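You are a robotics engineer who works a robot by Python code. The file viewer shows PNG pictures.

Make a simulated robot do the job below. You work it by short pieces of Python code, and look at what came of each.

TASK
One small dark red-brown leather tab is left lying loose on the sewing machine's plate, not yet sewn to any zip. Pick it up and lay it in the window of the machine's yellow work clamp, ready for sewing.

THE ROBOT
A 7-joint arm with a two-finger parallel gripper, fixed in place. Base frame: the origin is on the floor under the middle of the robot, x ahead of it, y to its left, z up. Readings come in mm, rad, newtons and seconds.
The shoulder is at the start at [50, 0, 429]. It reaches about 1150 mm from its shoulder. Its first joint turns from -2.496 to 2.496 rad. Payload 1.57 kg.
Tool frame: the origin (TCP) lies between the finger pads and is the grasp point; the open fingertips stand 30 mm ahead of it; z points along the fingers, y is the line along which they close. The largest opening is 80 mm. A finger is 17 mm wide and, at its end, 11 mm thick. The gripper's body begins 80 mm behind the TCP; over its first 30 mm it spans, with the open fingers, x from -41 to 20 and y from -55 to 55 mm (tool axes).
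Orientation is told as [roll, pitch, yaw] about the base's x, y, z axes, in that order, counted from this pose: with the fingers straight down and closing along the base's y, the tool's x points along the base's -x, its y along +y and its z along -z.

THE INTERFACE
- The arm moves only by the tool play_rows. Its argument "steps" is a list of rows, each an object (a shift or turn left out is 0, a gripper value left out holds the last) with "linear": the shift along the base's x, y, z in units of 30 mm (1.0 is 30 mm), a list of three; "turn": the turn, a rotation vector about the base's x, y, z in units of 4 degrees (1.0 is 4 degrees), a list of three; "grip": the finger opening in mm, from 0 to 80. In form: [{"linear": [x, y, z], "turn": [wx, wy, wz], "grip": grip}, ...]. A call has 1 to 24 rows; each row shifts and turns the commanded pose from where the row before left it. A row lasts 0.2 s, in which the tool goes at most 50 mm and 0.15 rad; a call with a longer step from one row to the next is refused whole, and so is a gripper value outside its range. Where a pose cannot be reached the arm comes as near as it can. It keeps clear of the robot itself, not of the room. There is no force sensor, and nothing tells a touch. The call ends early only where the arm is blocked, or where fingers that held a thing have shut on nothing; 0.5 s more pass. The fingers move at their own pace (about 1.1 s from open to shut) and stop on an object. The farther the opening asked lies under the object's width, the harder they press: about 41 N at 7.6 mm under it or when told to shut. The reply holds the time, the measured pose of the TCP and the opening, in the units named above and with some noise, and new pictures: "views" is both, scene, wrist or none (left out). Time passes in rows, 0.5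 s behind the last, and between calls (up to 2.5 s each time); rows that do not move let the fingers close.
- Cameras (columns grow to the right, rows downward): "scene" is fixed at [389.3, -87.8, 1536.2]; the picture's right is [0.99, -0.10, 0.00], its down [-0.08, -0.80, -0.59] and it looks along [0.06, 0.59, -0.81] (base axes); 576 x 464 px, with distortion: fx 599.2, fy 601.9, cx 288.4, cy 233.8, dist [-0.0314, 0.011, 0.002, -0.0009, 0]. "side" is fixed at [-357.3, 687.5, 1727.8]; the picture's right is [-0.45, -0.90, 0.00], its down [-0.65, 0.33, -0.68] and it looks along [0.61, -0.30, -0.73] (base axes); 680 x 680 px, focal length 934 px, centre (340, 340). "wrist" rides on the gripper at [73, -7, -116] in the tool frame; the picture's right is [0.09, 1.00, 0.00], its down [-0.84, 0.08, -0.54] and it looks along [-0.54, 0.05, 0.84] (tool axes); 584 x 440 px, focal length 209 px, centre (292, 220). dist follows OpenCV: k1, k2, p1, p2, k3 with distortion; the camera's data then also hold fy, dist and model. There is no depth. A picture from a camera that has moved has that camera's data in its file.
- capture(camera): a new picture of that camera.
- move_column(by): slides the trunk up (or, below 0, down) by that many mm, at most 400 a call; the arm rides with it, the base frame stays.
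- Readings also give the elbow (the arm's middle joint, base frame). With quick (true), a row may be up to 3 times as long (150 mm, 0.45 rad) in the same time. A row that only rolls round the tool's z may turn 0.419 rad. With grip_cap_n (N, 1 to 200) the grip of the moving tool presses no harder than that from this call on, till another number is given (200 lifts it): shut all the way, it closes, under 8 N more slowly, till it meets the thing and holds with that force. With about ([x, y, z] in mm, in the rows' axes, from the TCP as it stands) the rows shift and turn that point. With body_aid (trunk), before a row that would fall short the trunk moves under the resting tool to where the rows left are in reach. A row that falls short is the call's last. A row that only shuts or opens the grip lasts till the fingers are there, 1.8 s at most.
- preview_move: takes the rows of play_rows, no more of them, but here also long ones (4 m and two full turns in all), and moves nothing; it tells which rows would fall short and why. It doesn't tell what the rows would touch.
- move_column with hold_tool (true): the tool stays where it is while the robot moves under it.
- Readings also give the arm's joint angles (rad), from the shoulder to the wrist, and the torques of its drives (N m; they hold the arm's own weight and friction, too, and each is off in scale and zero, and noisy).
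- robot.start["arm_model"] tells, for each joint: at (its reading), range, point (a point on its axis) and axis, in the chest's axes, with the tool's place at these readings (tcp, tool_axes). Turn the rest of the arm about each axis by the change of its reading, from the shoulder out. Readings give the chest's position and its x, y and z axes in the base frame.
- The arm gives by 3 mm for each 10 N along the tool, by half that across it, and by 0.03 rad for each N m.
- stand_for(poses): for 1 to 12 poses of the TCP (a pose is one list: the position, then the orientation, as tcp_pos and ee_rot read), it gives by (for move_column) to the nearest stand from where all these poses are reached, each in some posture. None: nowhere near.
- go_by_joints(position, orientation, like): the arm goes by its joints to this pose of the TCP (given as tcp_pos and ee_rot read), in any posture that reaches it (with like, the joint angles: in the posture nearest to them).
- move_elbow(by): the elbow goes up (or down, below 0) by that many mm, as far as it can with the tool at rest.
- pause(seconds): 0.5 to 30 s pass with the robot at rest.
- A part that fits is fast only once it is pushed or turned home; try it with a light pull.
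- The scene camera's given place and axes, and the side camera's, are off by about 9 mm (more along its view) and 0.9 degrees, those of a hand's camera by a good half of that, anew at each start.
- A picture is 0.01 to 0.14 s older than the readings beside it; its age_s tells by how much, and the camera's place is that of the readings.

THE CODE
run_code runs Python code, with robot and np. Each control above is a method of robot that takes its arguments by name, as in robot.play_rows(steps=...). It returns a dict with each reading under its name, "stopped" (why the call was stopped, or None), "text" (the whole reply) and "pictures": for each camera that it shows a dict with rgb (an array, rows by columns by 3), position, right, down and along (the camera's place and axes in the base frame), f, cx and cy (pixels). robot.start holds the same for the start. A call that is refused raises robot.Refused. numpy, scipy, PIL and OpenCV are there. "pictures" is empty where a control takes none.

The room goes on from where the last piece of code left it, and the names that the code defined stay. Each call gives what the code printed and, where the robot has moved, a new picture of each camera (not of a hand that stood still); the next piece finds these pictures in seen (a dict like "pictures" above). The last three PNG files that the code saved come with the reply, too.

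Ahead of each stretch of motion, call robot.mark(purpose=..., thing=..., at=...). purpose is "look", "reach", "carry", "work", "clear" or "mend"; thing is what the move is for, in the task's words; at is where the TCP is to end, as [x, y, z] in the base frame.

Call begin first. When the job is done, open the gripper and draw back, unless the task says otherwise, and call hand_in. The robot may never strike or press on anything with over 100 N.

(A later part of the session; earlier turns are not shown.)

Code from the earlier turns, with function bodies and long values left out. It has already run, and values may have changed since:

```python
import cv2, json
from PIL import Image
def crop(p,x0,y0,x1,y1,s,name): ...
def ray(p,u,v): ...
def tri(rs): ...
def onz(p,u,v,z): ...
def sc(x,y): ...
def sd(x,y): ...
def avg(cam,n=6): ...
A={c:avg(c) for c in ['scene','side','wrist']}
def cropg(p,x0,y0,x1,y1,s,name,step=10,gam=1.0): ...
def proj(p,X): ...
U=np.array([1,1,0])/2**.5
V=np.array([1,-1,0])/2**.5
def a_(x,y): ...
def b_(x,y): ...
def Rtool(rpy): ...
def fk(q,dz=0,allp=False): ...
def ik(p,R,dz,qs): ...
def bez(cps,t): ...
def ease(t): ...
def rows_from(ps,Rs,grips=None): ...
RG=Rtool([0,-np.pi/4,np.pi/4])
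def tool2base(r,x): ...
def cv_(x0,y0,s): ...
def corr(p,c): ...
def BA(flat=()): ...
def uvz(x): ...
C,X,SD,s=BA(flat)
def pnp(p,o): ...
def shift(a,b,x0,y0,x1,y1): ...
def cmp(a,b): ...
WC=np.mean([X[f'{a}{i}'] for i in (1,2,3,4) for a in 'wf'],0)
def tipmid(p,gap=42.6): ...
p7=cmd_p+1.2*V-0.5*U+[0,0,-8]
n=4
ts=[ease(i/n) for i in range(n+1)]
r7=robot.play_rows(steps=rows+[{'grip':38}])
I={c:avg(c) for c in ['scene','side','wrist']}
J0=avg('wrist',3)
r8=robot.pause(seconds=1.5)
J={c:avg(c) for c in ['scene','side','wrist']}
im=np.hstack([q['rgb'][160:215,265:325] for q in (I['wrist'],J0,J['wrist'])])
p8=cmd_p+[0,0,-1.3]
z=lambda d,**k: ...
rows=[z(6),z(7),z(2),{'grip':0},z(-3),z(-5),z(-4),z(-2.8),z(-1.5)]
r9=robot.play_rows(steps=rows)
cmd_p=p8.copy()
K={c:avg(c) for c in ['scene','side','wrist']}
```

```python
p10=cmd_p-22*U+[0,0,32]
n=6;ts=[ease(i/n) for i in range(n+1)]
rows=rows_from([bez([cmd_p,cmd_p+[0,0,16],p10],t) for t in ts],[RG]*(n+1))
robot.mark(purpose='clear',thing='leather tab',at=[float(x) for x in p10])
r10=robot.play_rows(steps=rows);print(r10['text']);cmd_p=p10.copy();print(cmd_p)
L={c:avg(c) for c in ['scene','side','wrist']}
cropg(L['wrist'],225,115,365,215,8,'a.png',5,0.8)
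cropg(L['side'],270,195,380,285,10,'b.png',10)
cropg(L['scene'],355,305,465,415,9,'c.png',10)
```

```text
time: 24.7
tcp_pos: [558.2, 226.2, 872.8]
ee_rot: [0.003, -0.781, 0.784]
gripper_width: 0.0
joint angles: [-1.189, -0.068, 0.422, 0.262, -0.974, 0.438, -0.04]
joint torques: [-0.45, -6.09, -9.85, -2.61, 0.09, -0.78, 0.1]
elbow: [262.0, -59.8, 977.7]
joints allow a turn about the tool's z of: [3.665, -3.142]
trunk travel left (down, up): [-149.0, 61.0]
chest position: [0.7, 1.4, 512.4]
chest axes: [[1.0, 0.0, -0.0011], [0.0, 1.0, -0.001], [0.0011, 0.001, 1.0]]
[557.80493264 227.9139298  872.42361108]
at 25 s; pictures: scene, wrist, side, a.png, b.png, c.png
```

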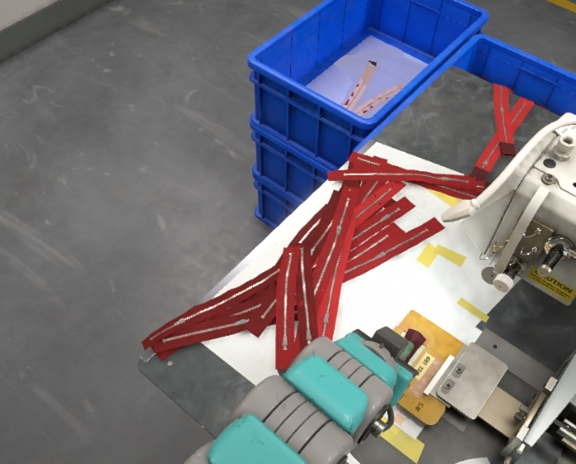

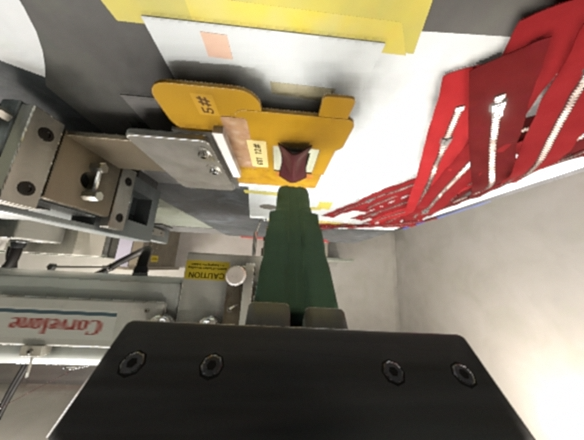

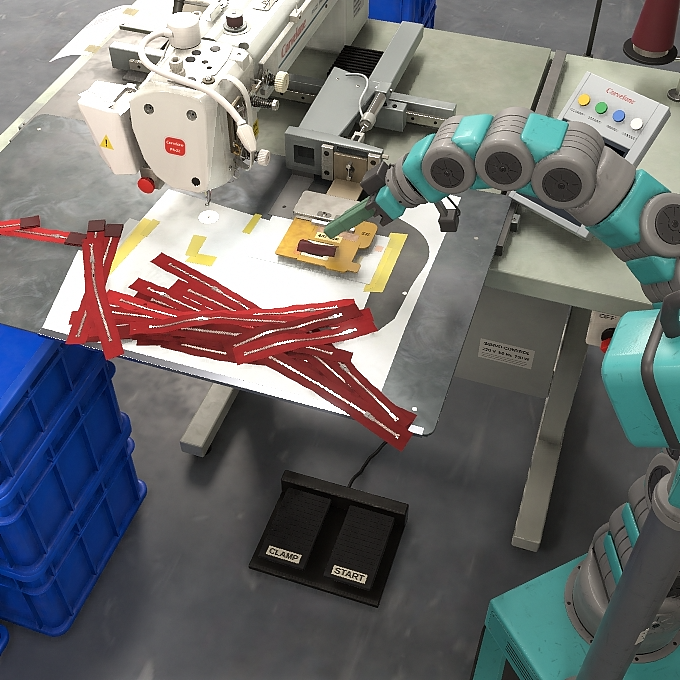

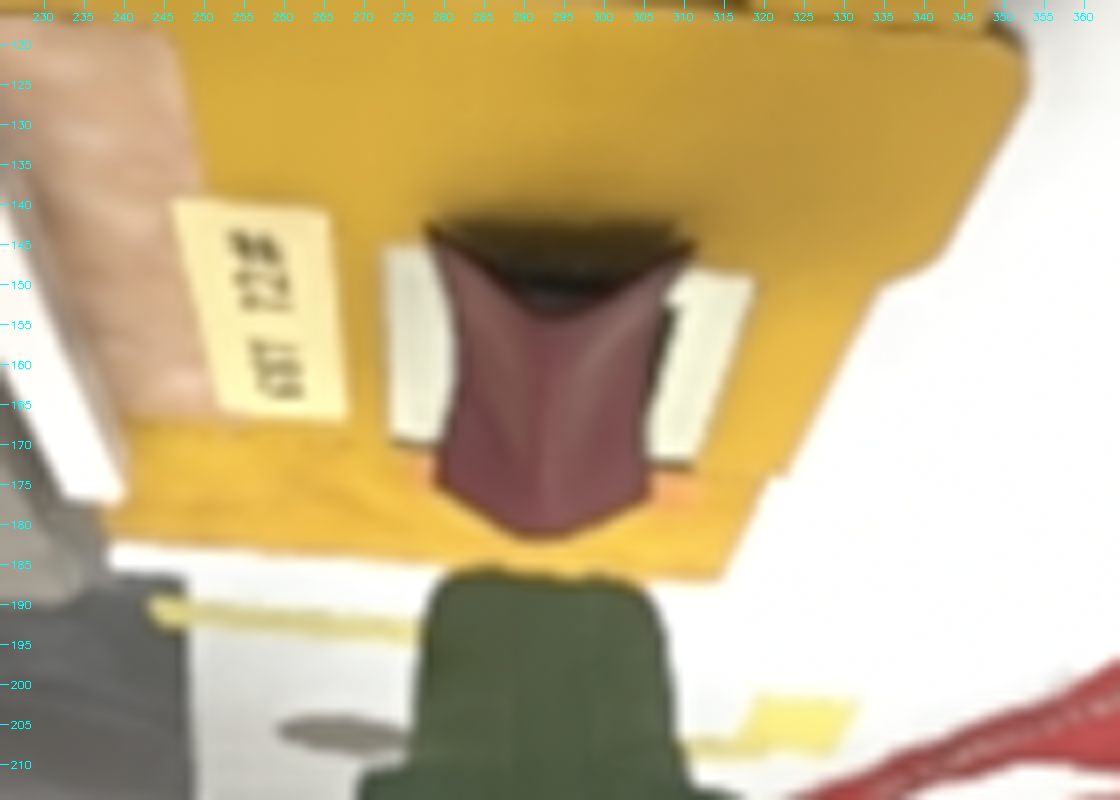

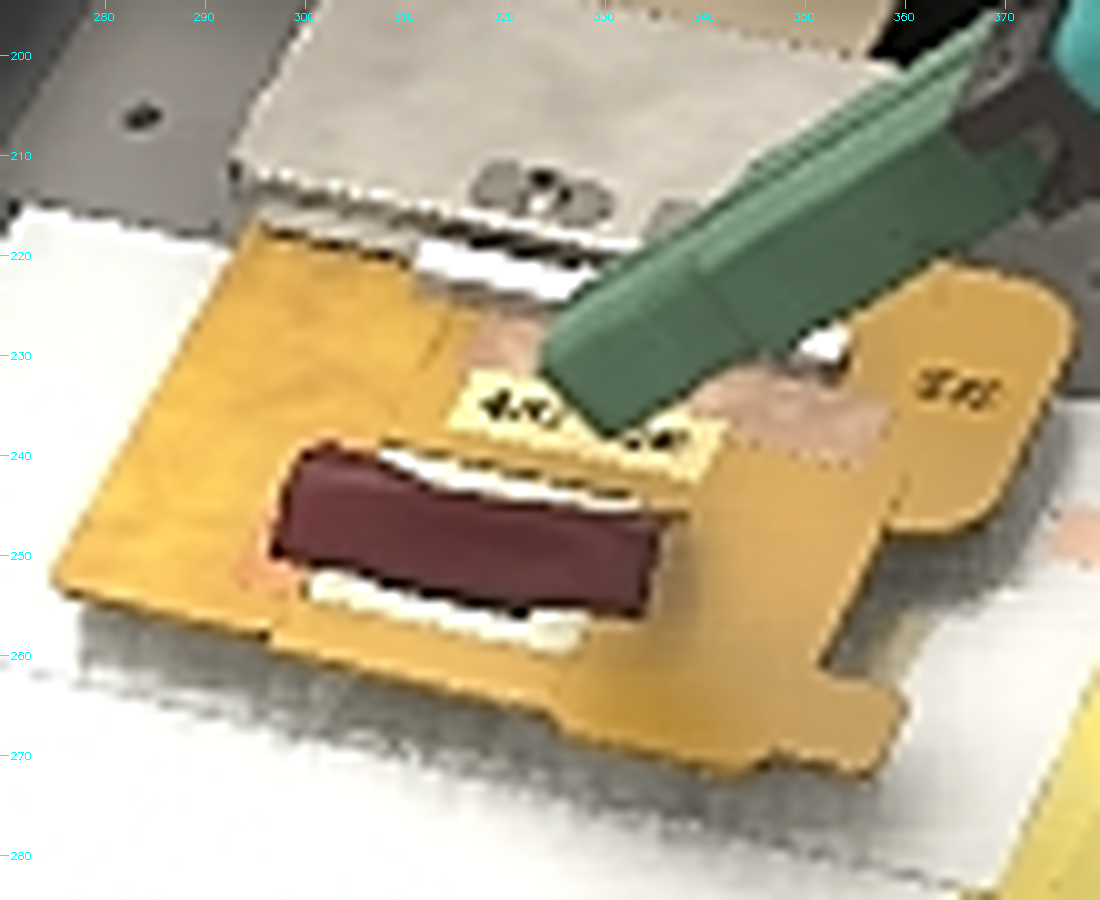

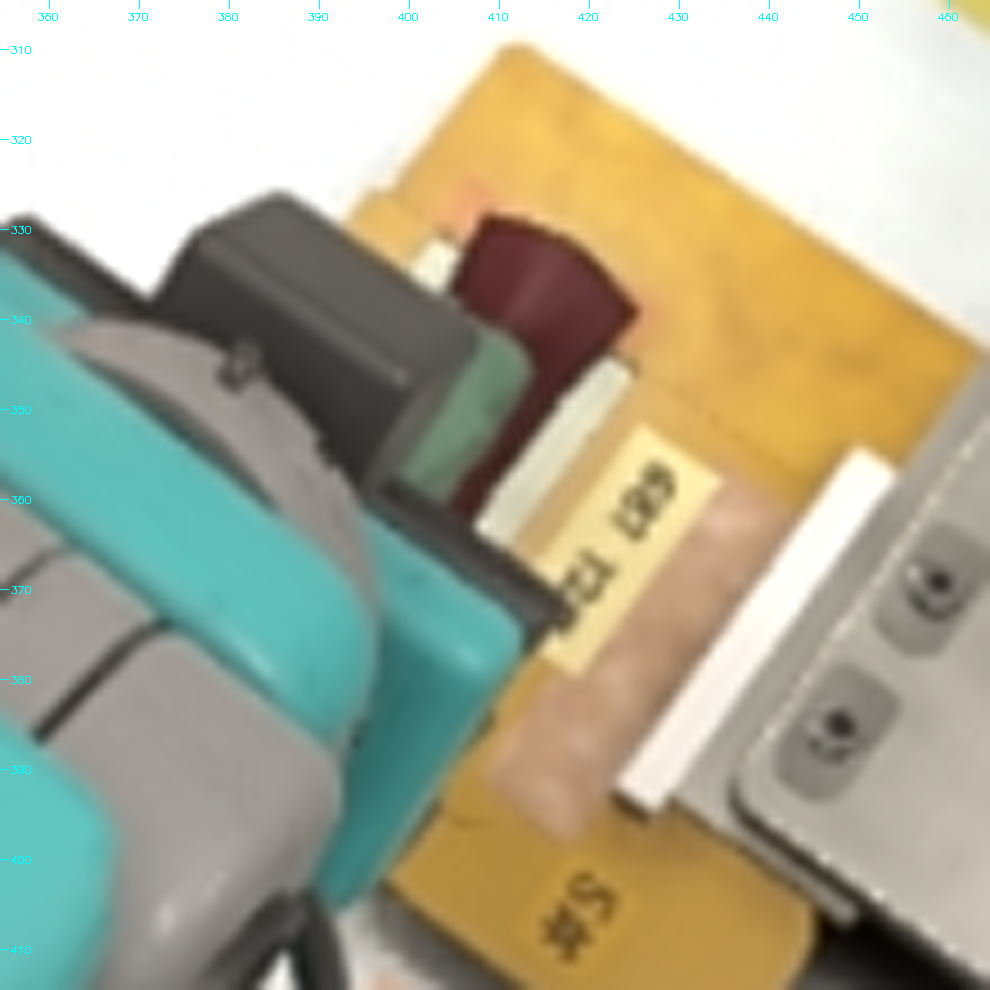

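```python
w8b=cv_(225,115,8)
o10={'f3':w8b(383,247),'f4':w8b(757,277),'f2':w8b(391,437),'f1':w8b(695,461),'l1':w8b(350,423),'l2':w8b(221,413),'l3':w8b(170,198),'l4':w8b(327,211),'tc':w8b(146,594),'pc':w8b(184,577),'y1':w8b(862,701),'y3':w8b(755,694),'pink':(215.5,45)}
pL,c=pnp(corr(L['wrist'],C[2]),o10);print(c.round(2),tipmid(pL).round(1))
W0=uvz(WC)
for nm,xy in {'nearL':(424,222),'nearR':(697,243),'farL':(434,485),'farR':(652,497),'midL':(457,350),'midR':(655,370)}.items():
    print(nm,(uvz(onz(pL,*w8b(*xy),814.6))-W0).round(1))
cs_,cd_=corr(A['scene'],C[0]),corr(A['side'],C[1])
s10=cv_(270,195,10);c9=cv_(355,305,9)
for nm,rs in {'farR':[ray(pL,*w8b(652,497)),ray(cd_,*s10(270,555)),ray(cs_,*c9(484,215))],'farL':[ray(pL,*w8b(434,485)),ray(cs_,*c9(640,313))],'fartop':[ray(pL,*w8b(538,542)),ray(cs_,*c9(572,237))],'neartop':[ray(pL,*w8b(555,316)),ray(cd_,*s10(660,530))],'nearR':[ray(pL,*w8b(697,243)),ray(cd_,*s10(647,618))]}.items():
    x,e=tri(rs);print(nm,(uvz(x)-W0).round(1),np.round(e,1))
```

```text
[1.22 0.25 0.87 0.11 0.09 0.08] [-165.8   25.6   55.1]
nearL [-26.9  14.    2.1]
nearR [-27.2 -11.    2.1]
farL [28.  12.8  2.1]
farR [ 26.7 -14.    2.1]
midL [-4.7 10.6  2.1]
midR [ -3.9 -10.2   2.1]
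farR [ 27.1 -13.6   2.4] [0.6 0.7 0.3]
farL [28.4 13.1  1.9] [0.3 0.3]
fartop [29.  -0.4  8.2] [0. 0.]
neartop [-27.7   1.6  10.9] [0.1 0.1]
nearR [-29.9 -10.4   4.2] [0.3 0.3]
at 25 s; pictures: none, as the robot has not moved
```

```python
pa=cmd_p+7.7*U-0.3*V+[0,0,-31.3]
n=7;ts=[ease(i/n) for i in range(n+1)]
rows=rows_from([bez([cmd_p,pa+[0,0,18],pa+[0,0,10],pa],t) for t in ts],[RG]*(n+1))
robot.mark(purpose='work',thing='press the leather tab flat in the clamp window',at=[float(x) for x in pa])
r11=robot.play_rows(steps=rows);print(r11['text']);cmd_p=pa.copy();print(cmd_p)
N={c:avg(c) for c in ['scene','side','wrist']}
cropg(N['wrist'],225,130,365,230,8,'a.png',5,0.8)
cropg(N['side'],270,195,380,285,10,'b.png',10)
cropg(N['scene'],355,305,465,415,9,'c.png',10)
```

```text
time: 26.3
tcp_pos: [564.5, 232.7, 842.1]
ee_rot: [0.004, -0.784, 0.781]
gripper_width: 0.0
joint angles: [-1.148, -0.073, 0.459, 0.291, -1.042, 0.41, 0.01]
joint torques: [-0.04, -5.71, -10.02, -2.11, 0.1, -0.72, 0.09]
elbow: [270.8, -64.6, 961.5]
joints allow a turn about the tool's z of: [3.665, -3.142]
trunk travel left (down, up): [-149.0, 61.0]
chest position: [0.7, 1.4, 512.8]
chest axes: [[1.0, 0.0, -0.0011], [0.0, 1.0, -0.0009], [0.0011, 0.0009, 1.0]]
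[563.03752282 233.57078404 841.12361108]
at 26 s; pictures: scene, wrist, side, a.png, b.png, c.png
```

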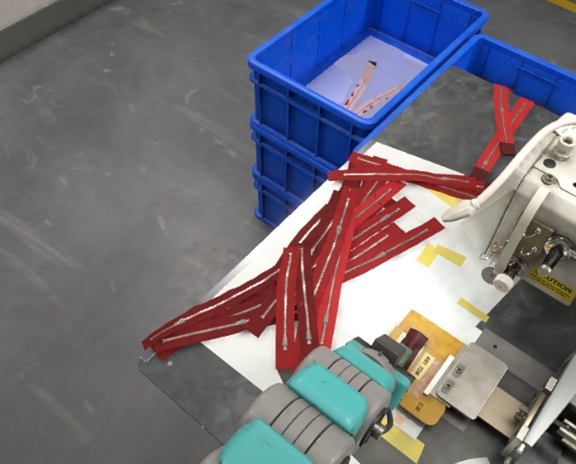

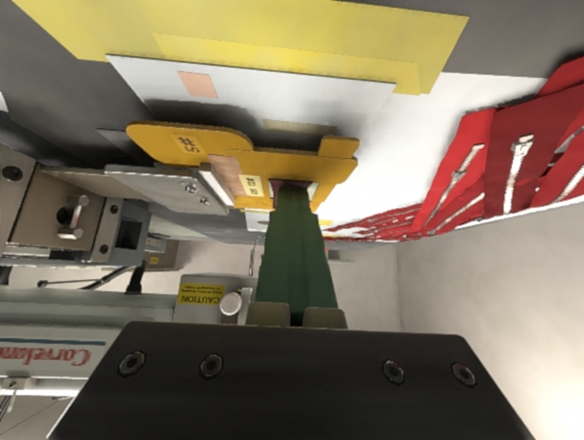

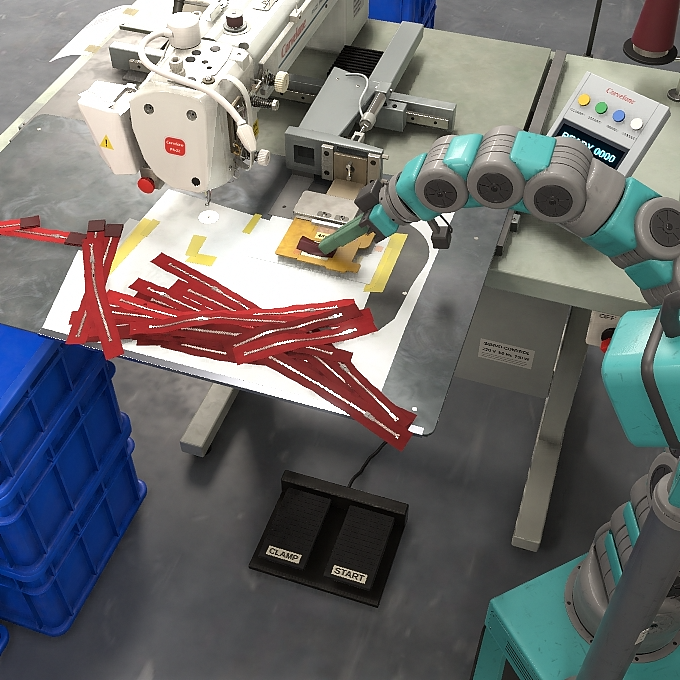

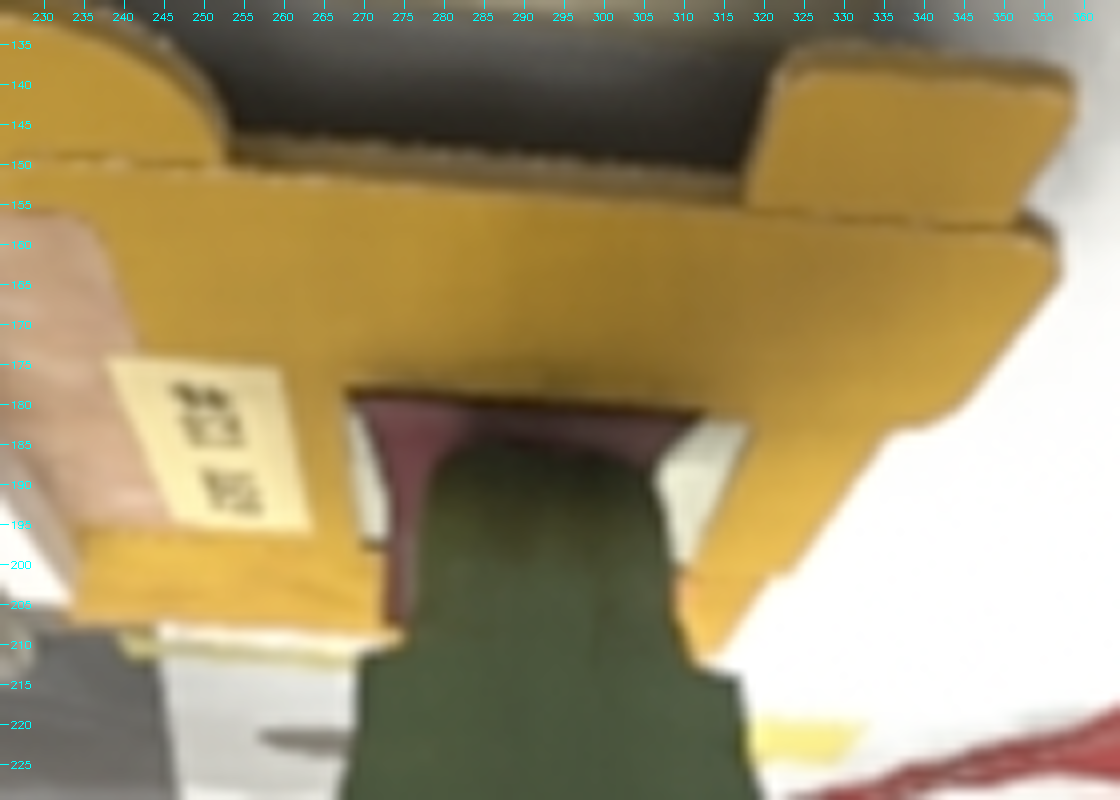

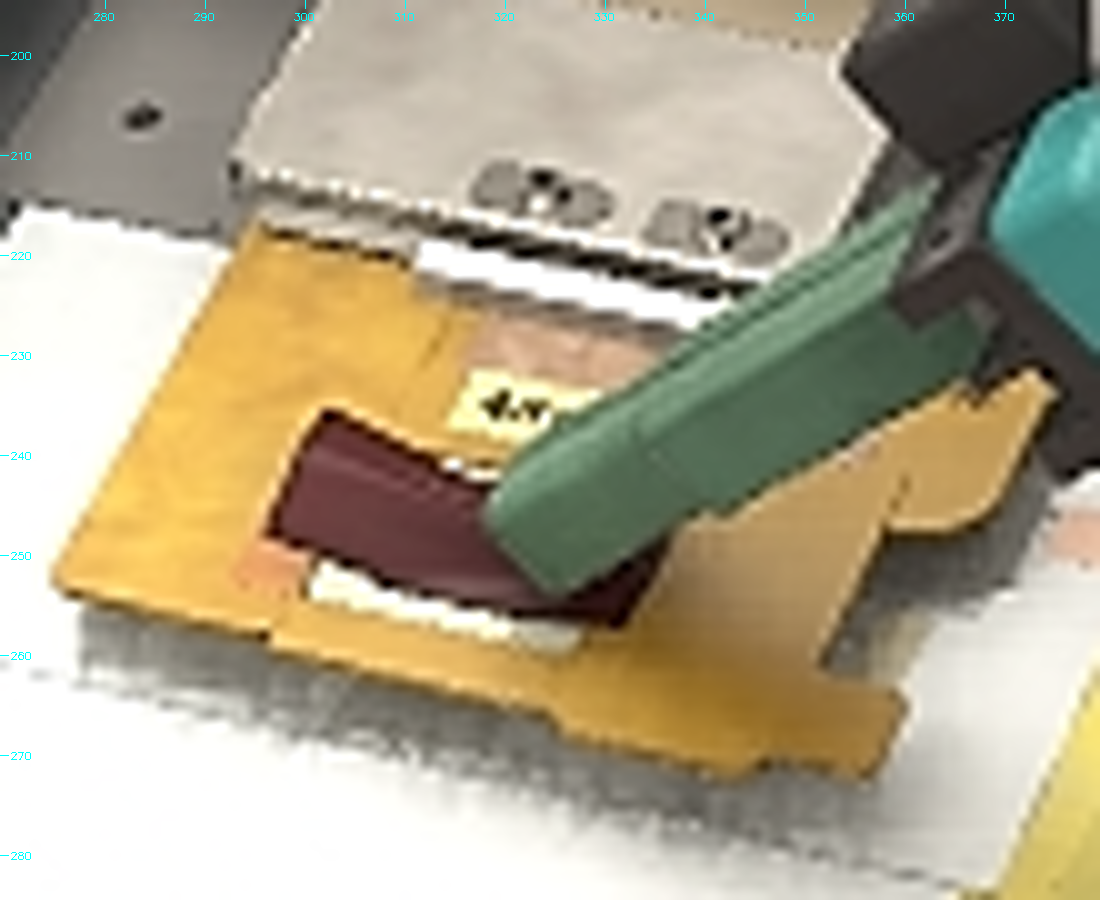

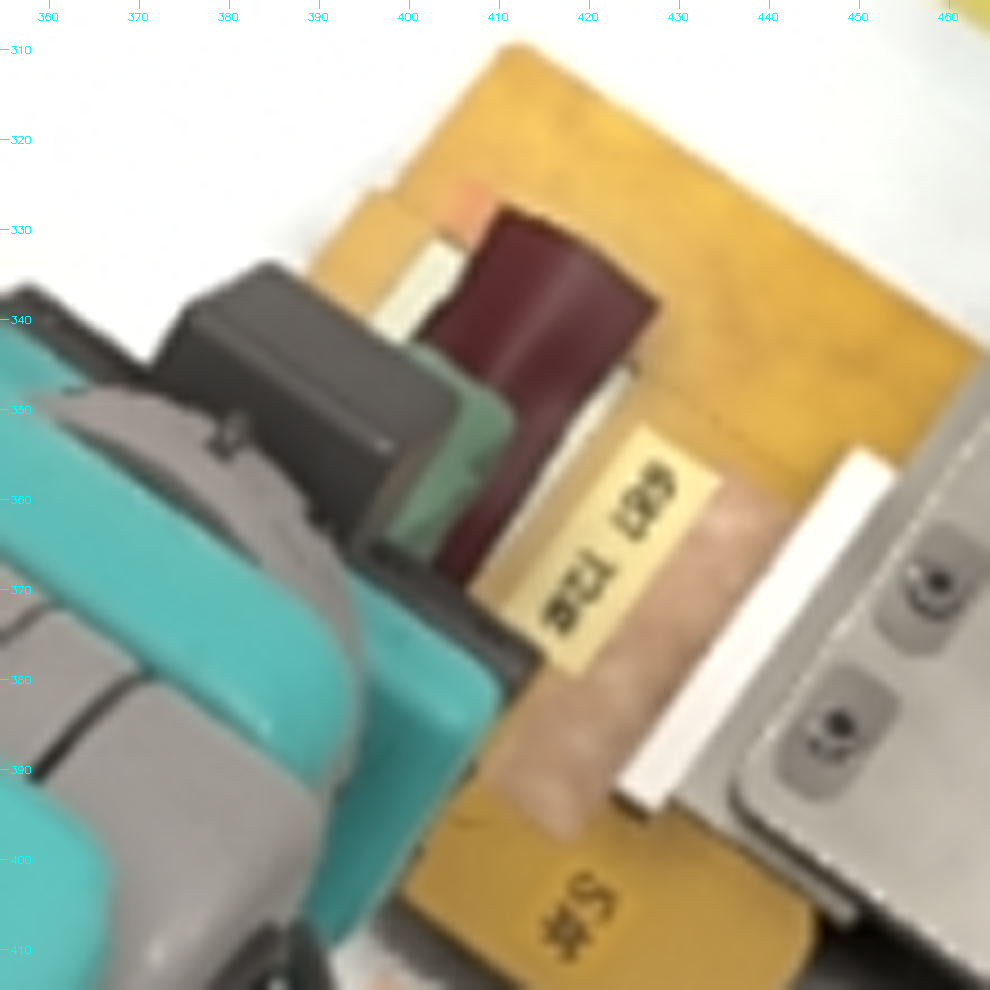

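```python
pb=pa+30*U+1.5*V
ph=pa+12*U+0.6*V+[0,0,17]
n=5;ts=[ease(i/n) for i in range(n+1)]
rows=rows_from([bez([cmd_p,pa+[0,0,16],ph],t) for t in ts],[RG]*(n+1))
robot.mark(purpose='work',thing='press the leather tab flat in the clamp window',at=[float(x) for x in pb])
r12=robot.play_rows(steps=rows);print(r12['text']);cmd_p=ph.copy();print(cmd_p)
O={c:avg(c) for c in ['scene','side','wrist']}
cropg(O['wrist'],225,130,365,230,8,'a.png',5,0.8)
cropg(O['side'],270,195,380,285,10,'b.png',10)
cropg(O['scene'],355,305,465,415,9,'c.png',10)
```

```text
time: 27.6
tcp_pos: [572.1, 240.9, 858.7]
ee_rot: [0.004, -0.781, 0.781]
gripper_width: 0.0
joint angles: [-1.206, -0.058, 0.44, 0.258, -1.004, 0.426, -0.035]
joint torques: [0.63, -6.37, -10.75, -3.84, 0.01, -0.62, 0.16]
elbow: [274.3, -46.4, 970.0]
joints allow a turn about the tool's z of: [3.316, -3.142]
trunk travel left (down, up): [-149.0, 61.0]
chest position: [0.8, 1.5, 512.8]
chest axes: [[1.0, 0.0, -0.0011], [0.0, 1.0, -0.0011], [0.0011, 0.0011, 1.0]]
[571.94706826 241.63180135 858.12361108]
at 28 s; pictures: scene, wrist, side, a.png, b.png, c.png
```

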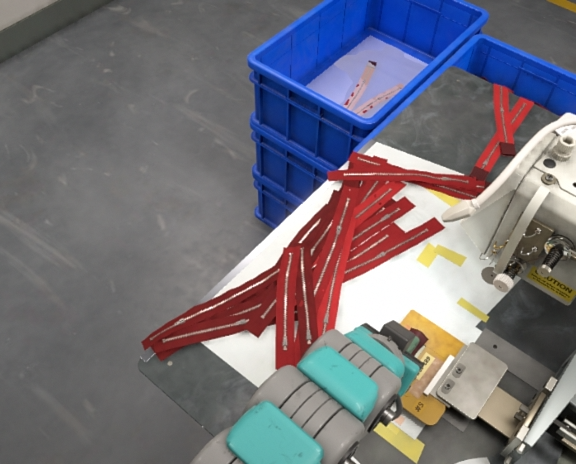

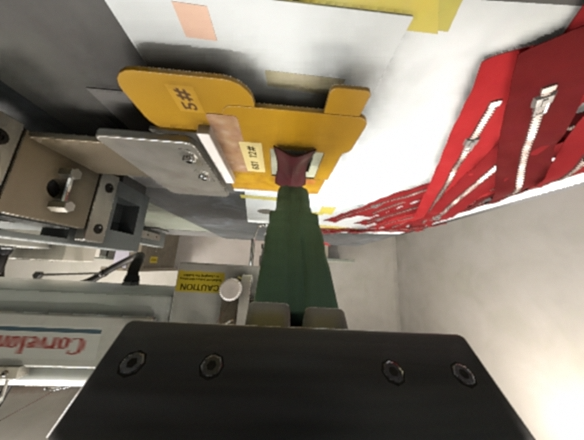

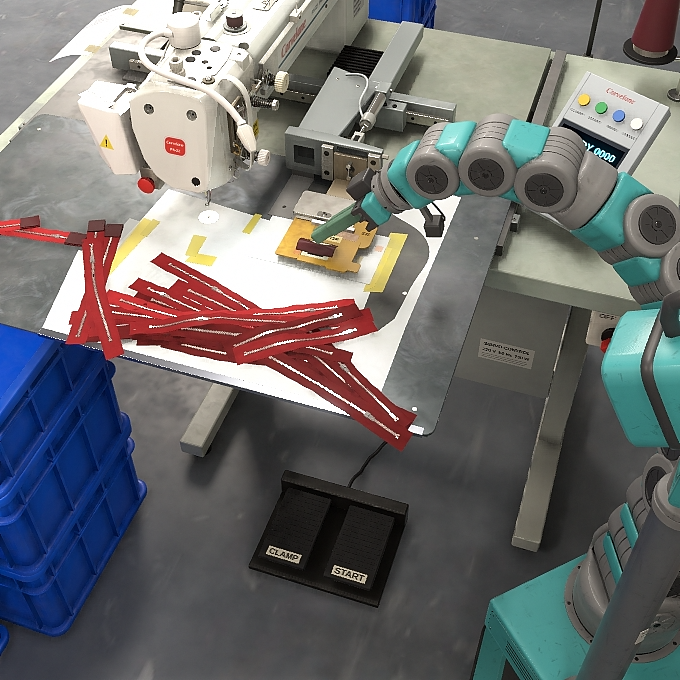

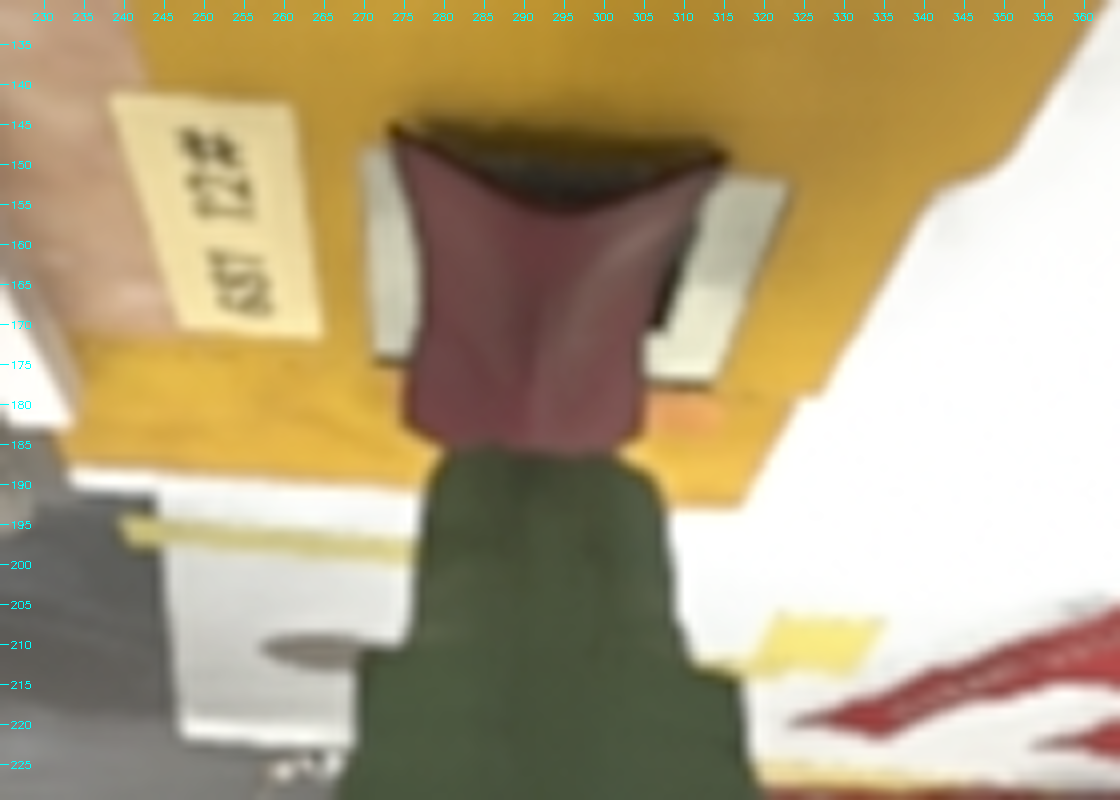

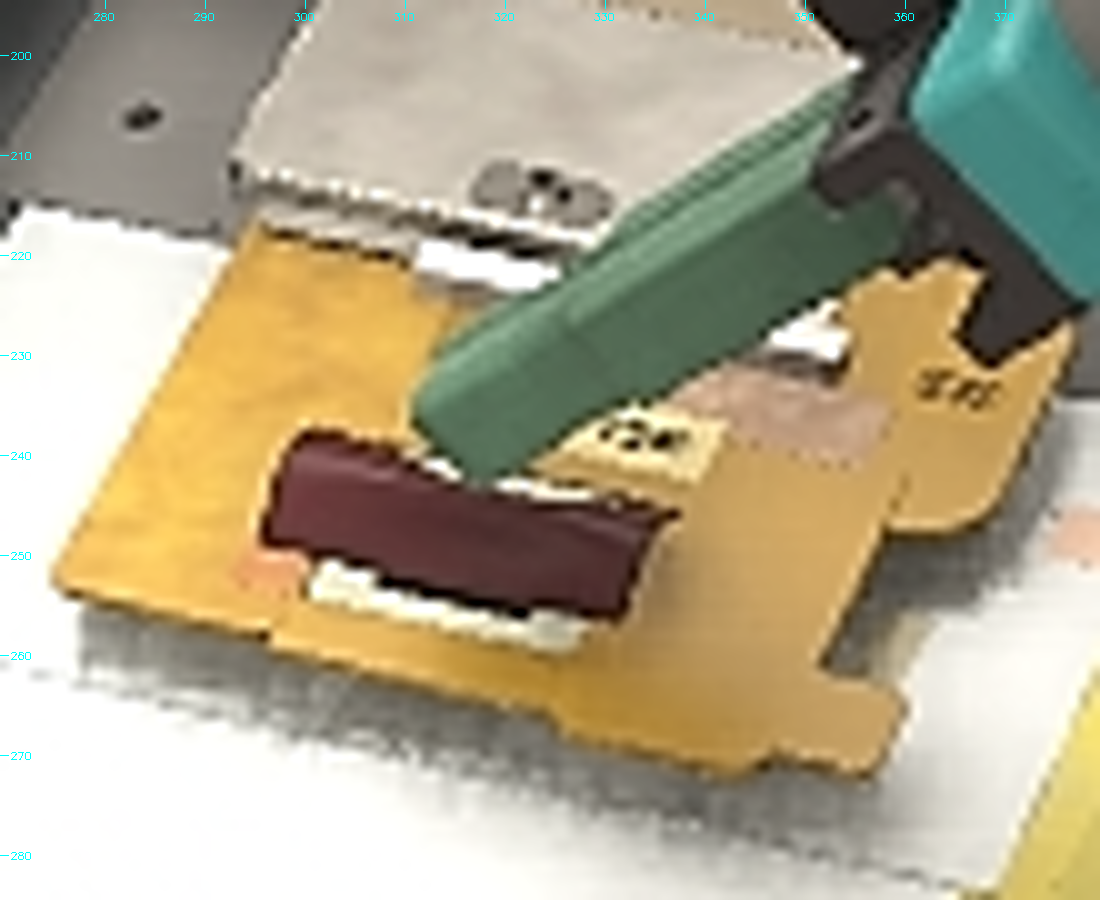

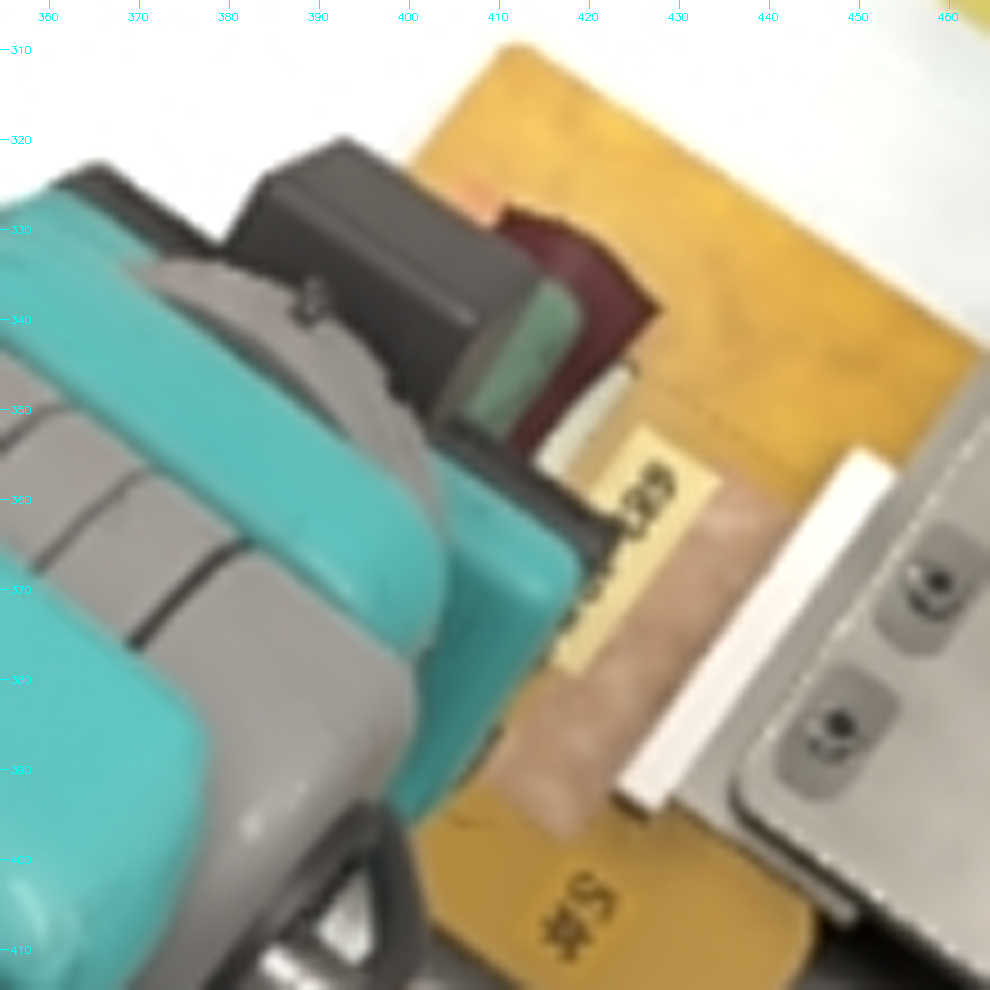

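```python
pb=pa+32.5*U-1.0*V
ptouch=pb+2.5*V+[0,0,7.5]
n=4;ts=[0,.15,.45,.78,1]
ps=[bez([cmd_p,ptouch+[0,0,8],ptouch],t) for t in ts]+[pb+1.2*V+[0,0,5],pb+[0,0,3],pb+[0,0,1],pb]
rows=rows_from(ps,[RG]*len(ps))
robot.mark(purpose='work',thing='press the leather tab flat in the clamp window',at=[float(x) for x in pb])
r13=robot.play_rows(steps=rows);print(r13['text']);cmd_p=pb.copy();print(cmd_p)
Q={c:avg(c) for c in ['scene','side','wrist']}
cropg(Q['wrist'],225,130,365,230,8,'a.png',5,0.8)
cropg(Q['side'],270,195,380,285,10,'b.png',10)
```

```text
time: 29.4
tcp_pos: [586.7, 255.7, 842.1]
ee_rot: [0.004, -0.781, 0.782]
gripper_width: 0.0
joint angles: [-1.199, -0.042, 0.45, 0.258, -0.997, 0.407, -0.042]
joint torques: [-0.07, -6.73, -10.55, -1.86, 0.03, -0.71, 0.1]
elbow: [286.6, -29.1, 964.0]
joints allow a turn about the tool's z of: [3.316, -3.142]
trunk travel left (down, up): [-149.0, 61.0]
chest position: [0.8, 1.5, 512.8]
chest axes: [[1.0, 0.0, -0.0012], [0.0, 1.0, -0.0012], [0.0012, 0.0012, 1.0]]
[585.31138643 257.25886121 841.12361108]
at 29 s; pictures: scene, wrist, side, a.png, b.png
```

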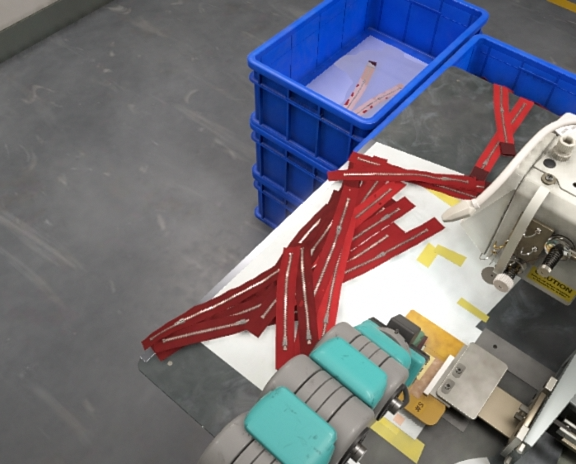

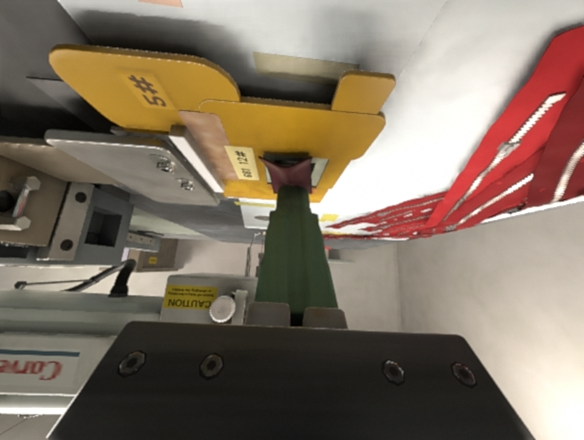

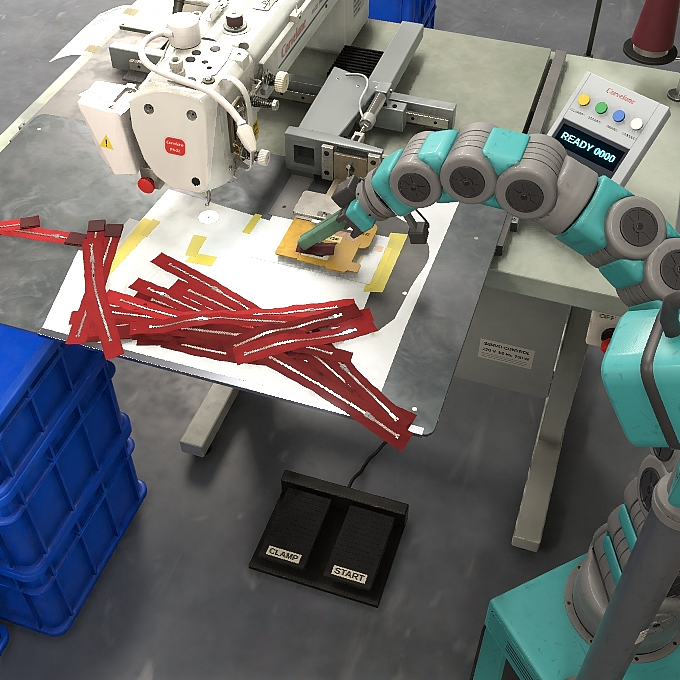

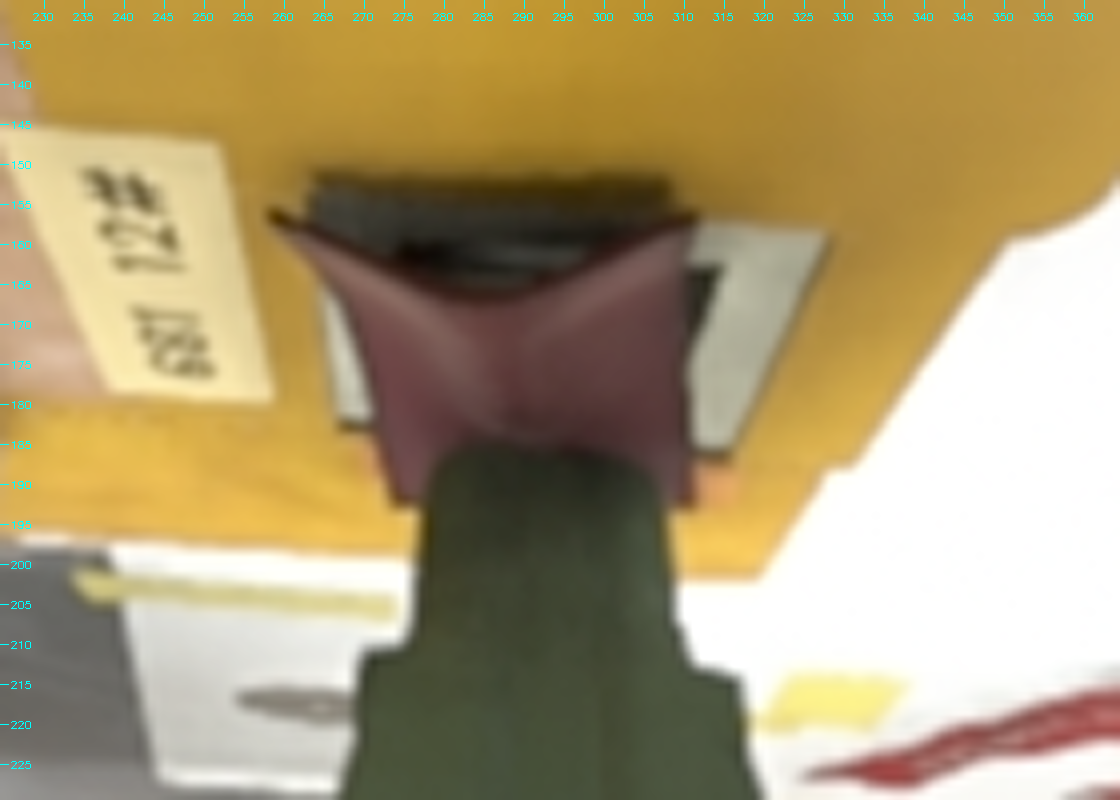

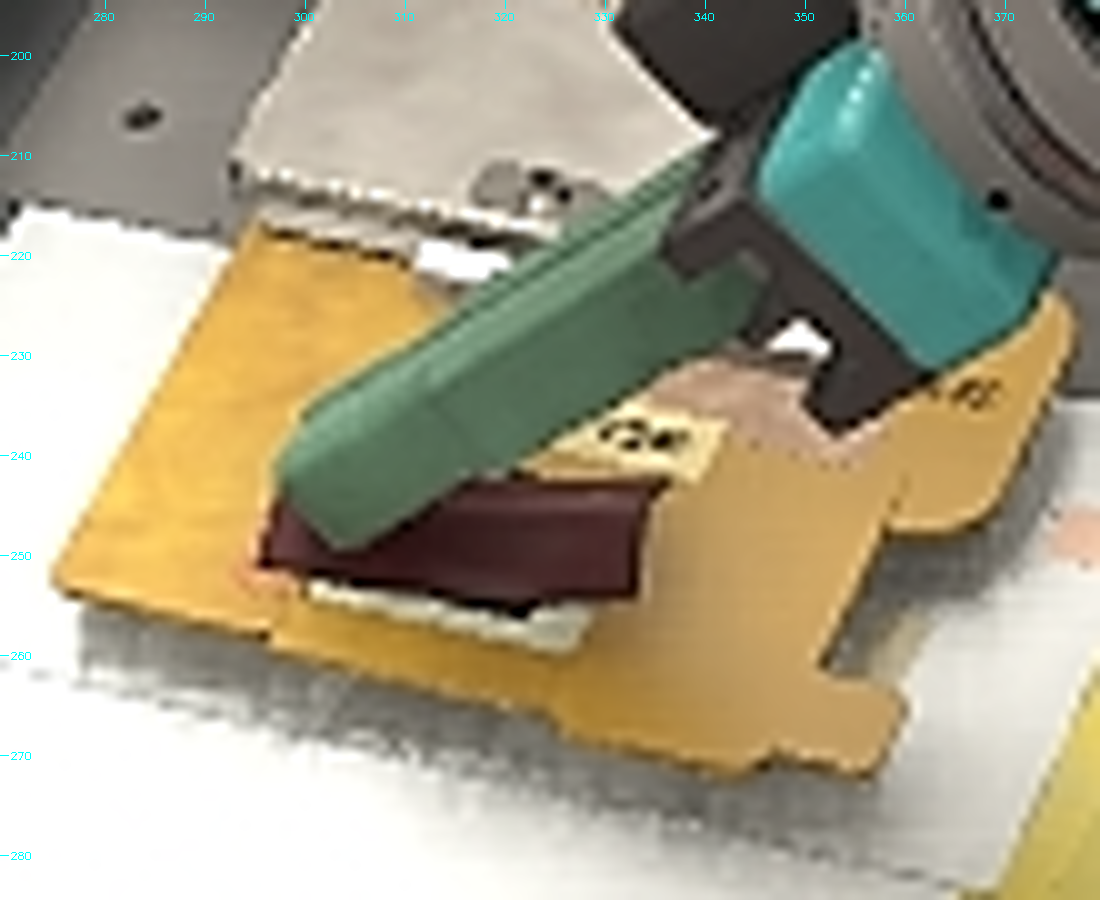

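```python
pe=cmd_p-75*U+[0,0,95]
n=10;ts=[ease(i/n) for i in range(n+1)]
gr=[None]*(n+1);gr[5]=80
rows=rows_from([bez([cmd_p,cmd_p+[0,0,45],pe],t) for t in ts],[RG]*(n+1),gr)
pv=robot.preview_move(steps=rows);print(pv['text'])
if 'every row' in pv['text']:
    robot.mark(purpose='clear',thing='leather tab in the clamp window',at=[float(x) for x in pe])
    r14=robot.play_rows(steps=rows);print(r14['text']);cmd_p=pe.copy()
    Z={c:avg(c) for c in ['scene','side','wrist']}
    cropg(Z['wrist'],245,100,345,180,11,'a.png',5,0.8)
    cropg(Z['side'],270,195,380,285,10,'b.png',10)
    cropg(Z['scene'],355,305,465,415,9,'c.png',10)
```

```text
every row is in reach
time: 31.9
tcp_pos: [534.3, 204.6, 935.5]
ee_rot: [0.0, -0.785, 0.787]
gripper_width: 79.7
joint angles: [-1.302, -0.077, 0.363, 0.211, -0.948, 0.501, -0.08]
joint torques: [-0.25, -3.73, -10.06, -2.26, 0.2, -0.74, 0.09]
elbow: [239.8, -63.1, 1007.3]
joints allow a turn about the tool's z of: [3.316, -3.142]
trunk travel left (down, up): [-149.0, 61.0]
chest position: [0.7, 1.4, 512.8]
chest axes: [[1.0, 0.0, -0.0009], [0.0, 1.0, -0.0009], [0.0009, 0.0009, 1.0]]
at 32 s; pictures: scene, wrist, side, a.png, b.png, c.png
```

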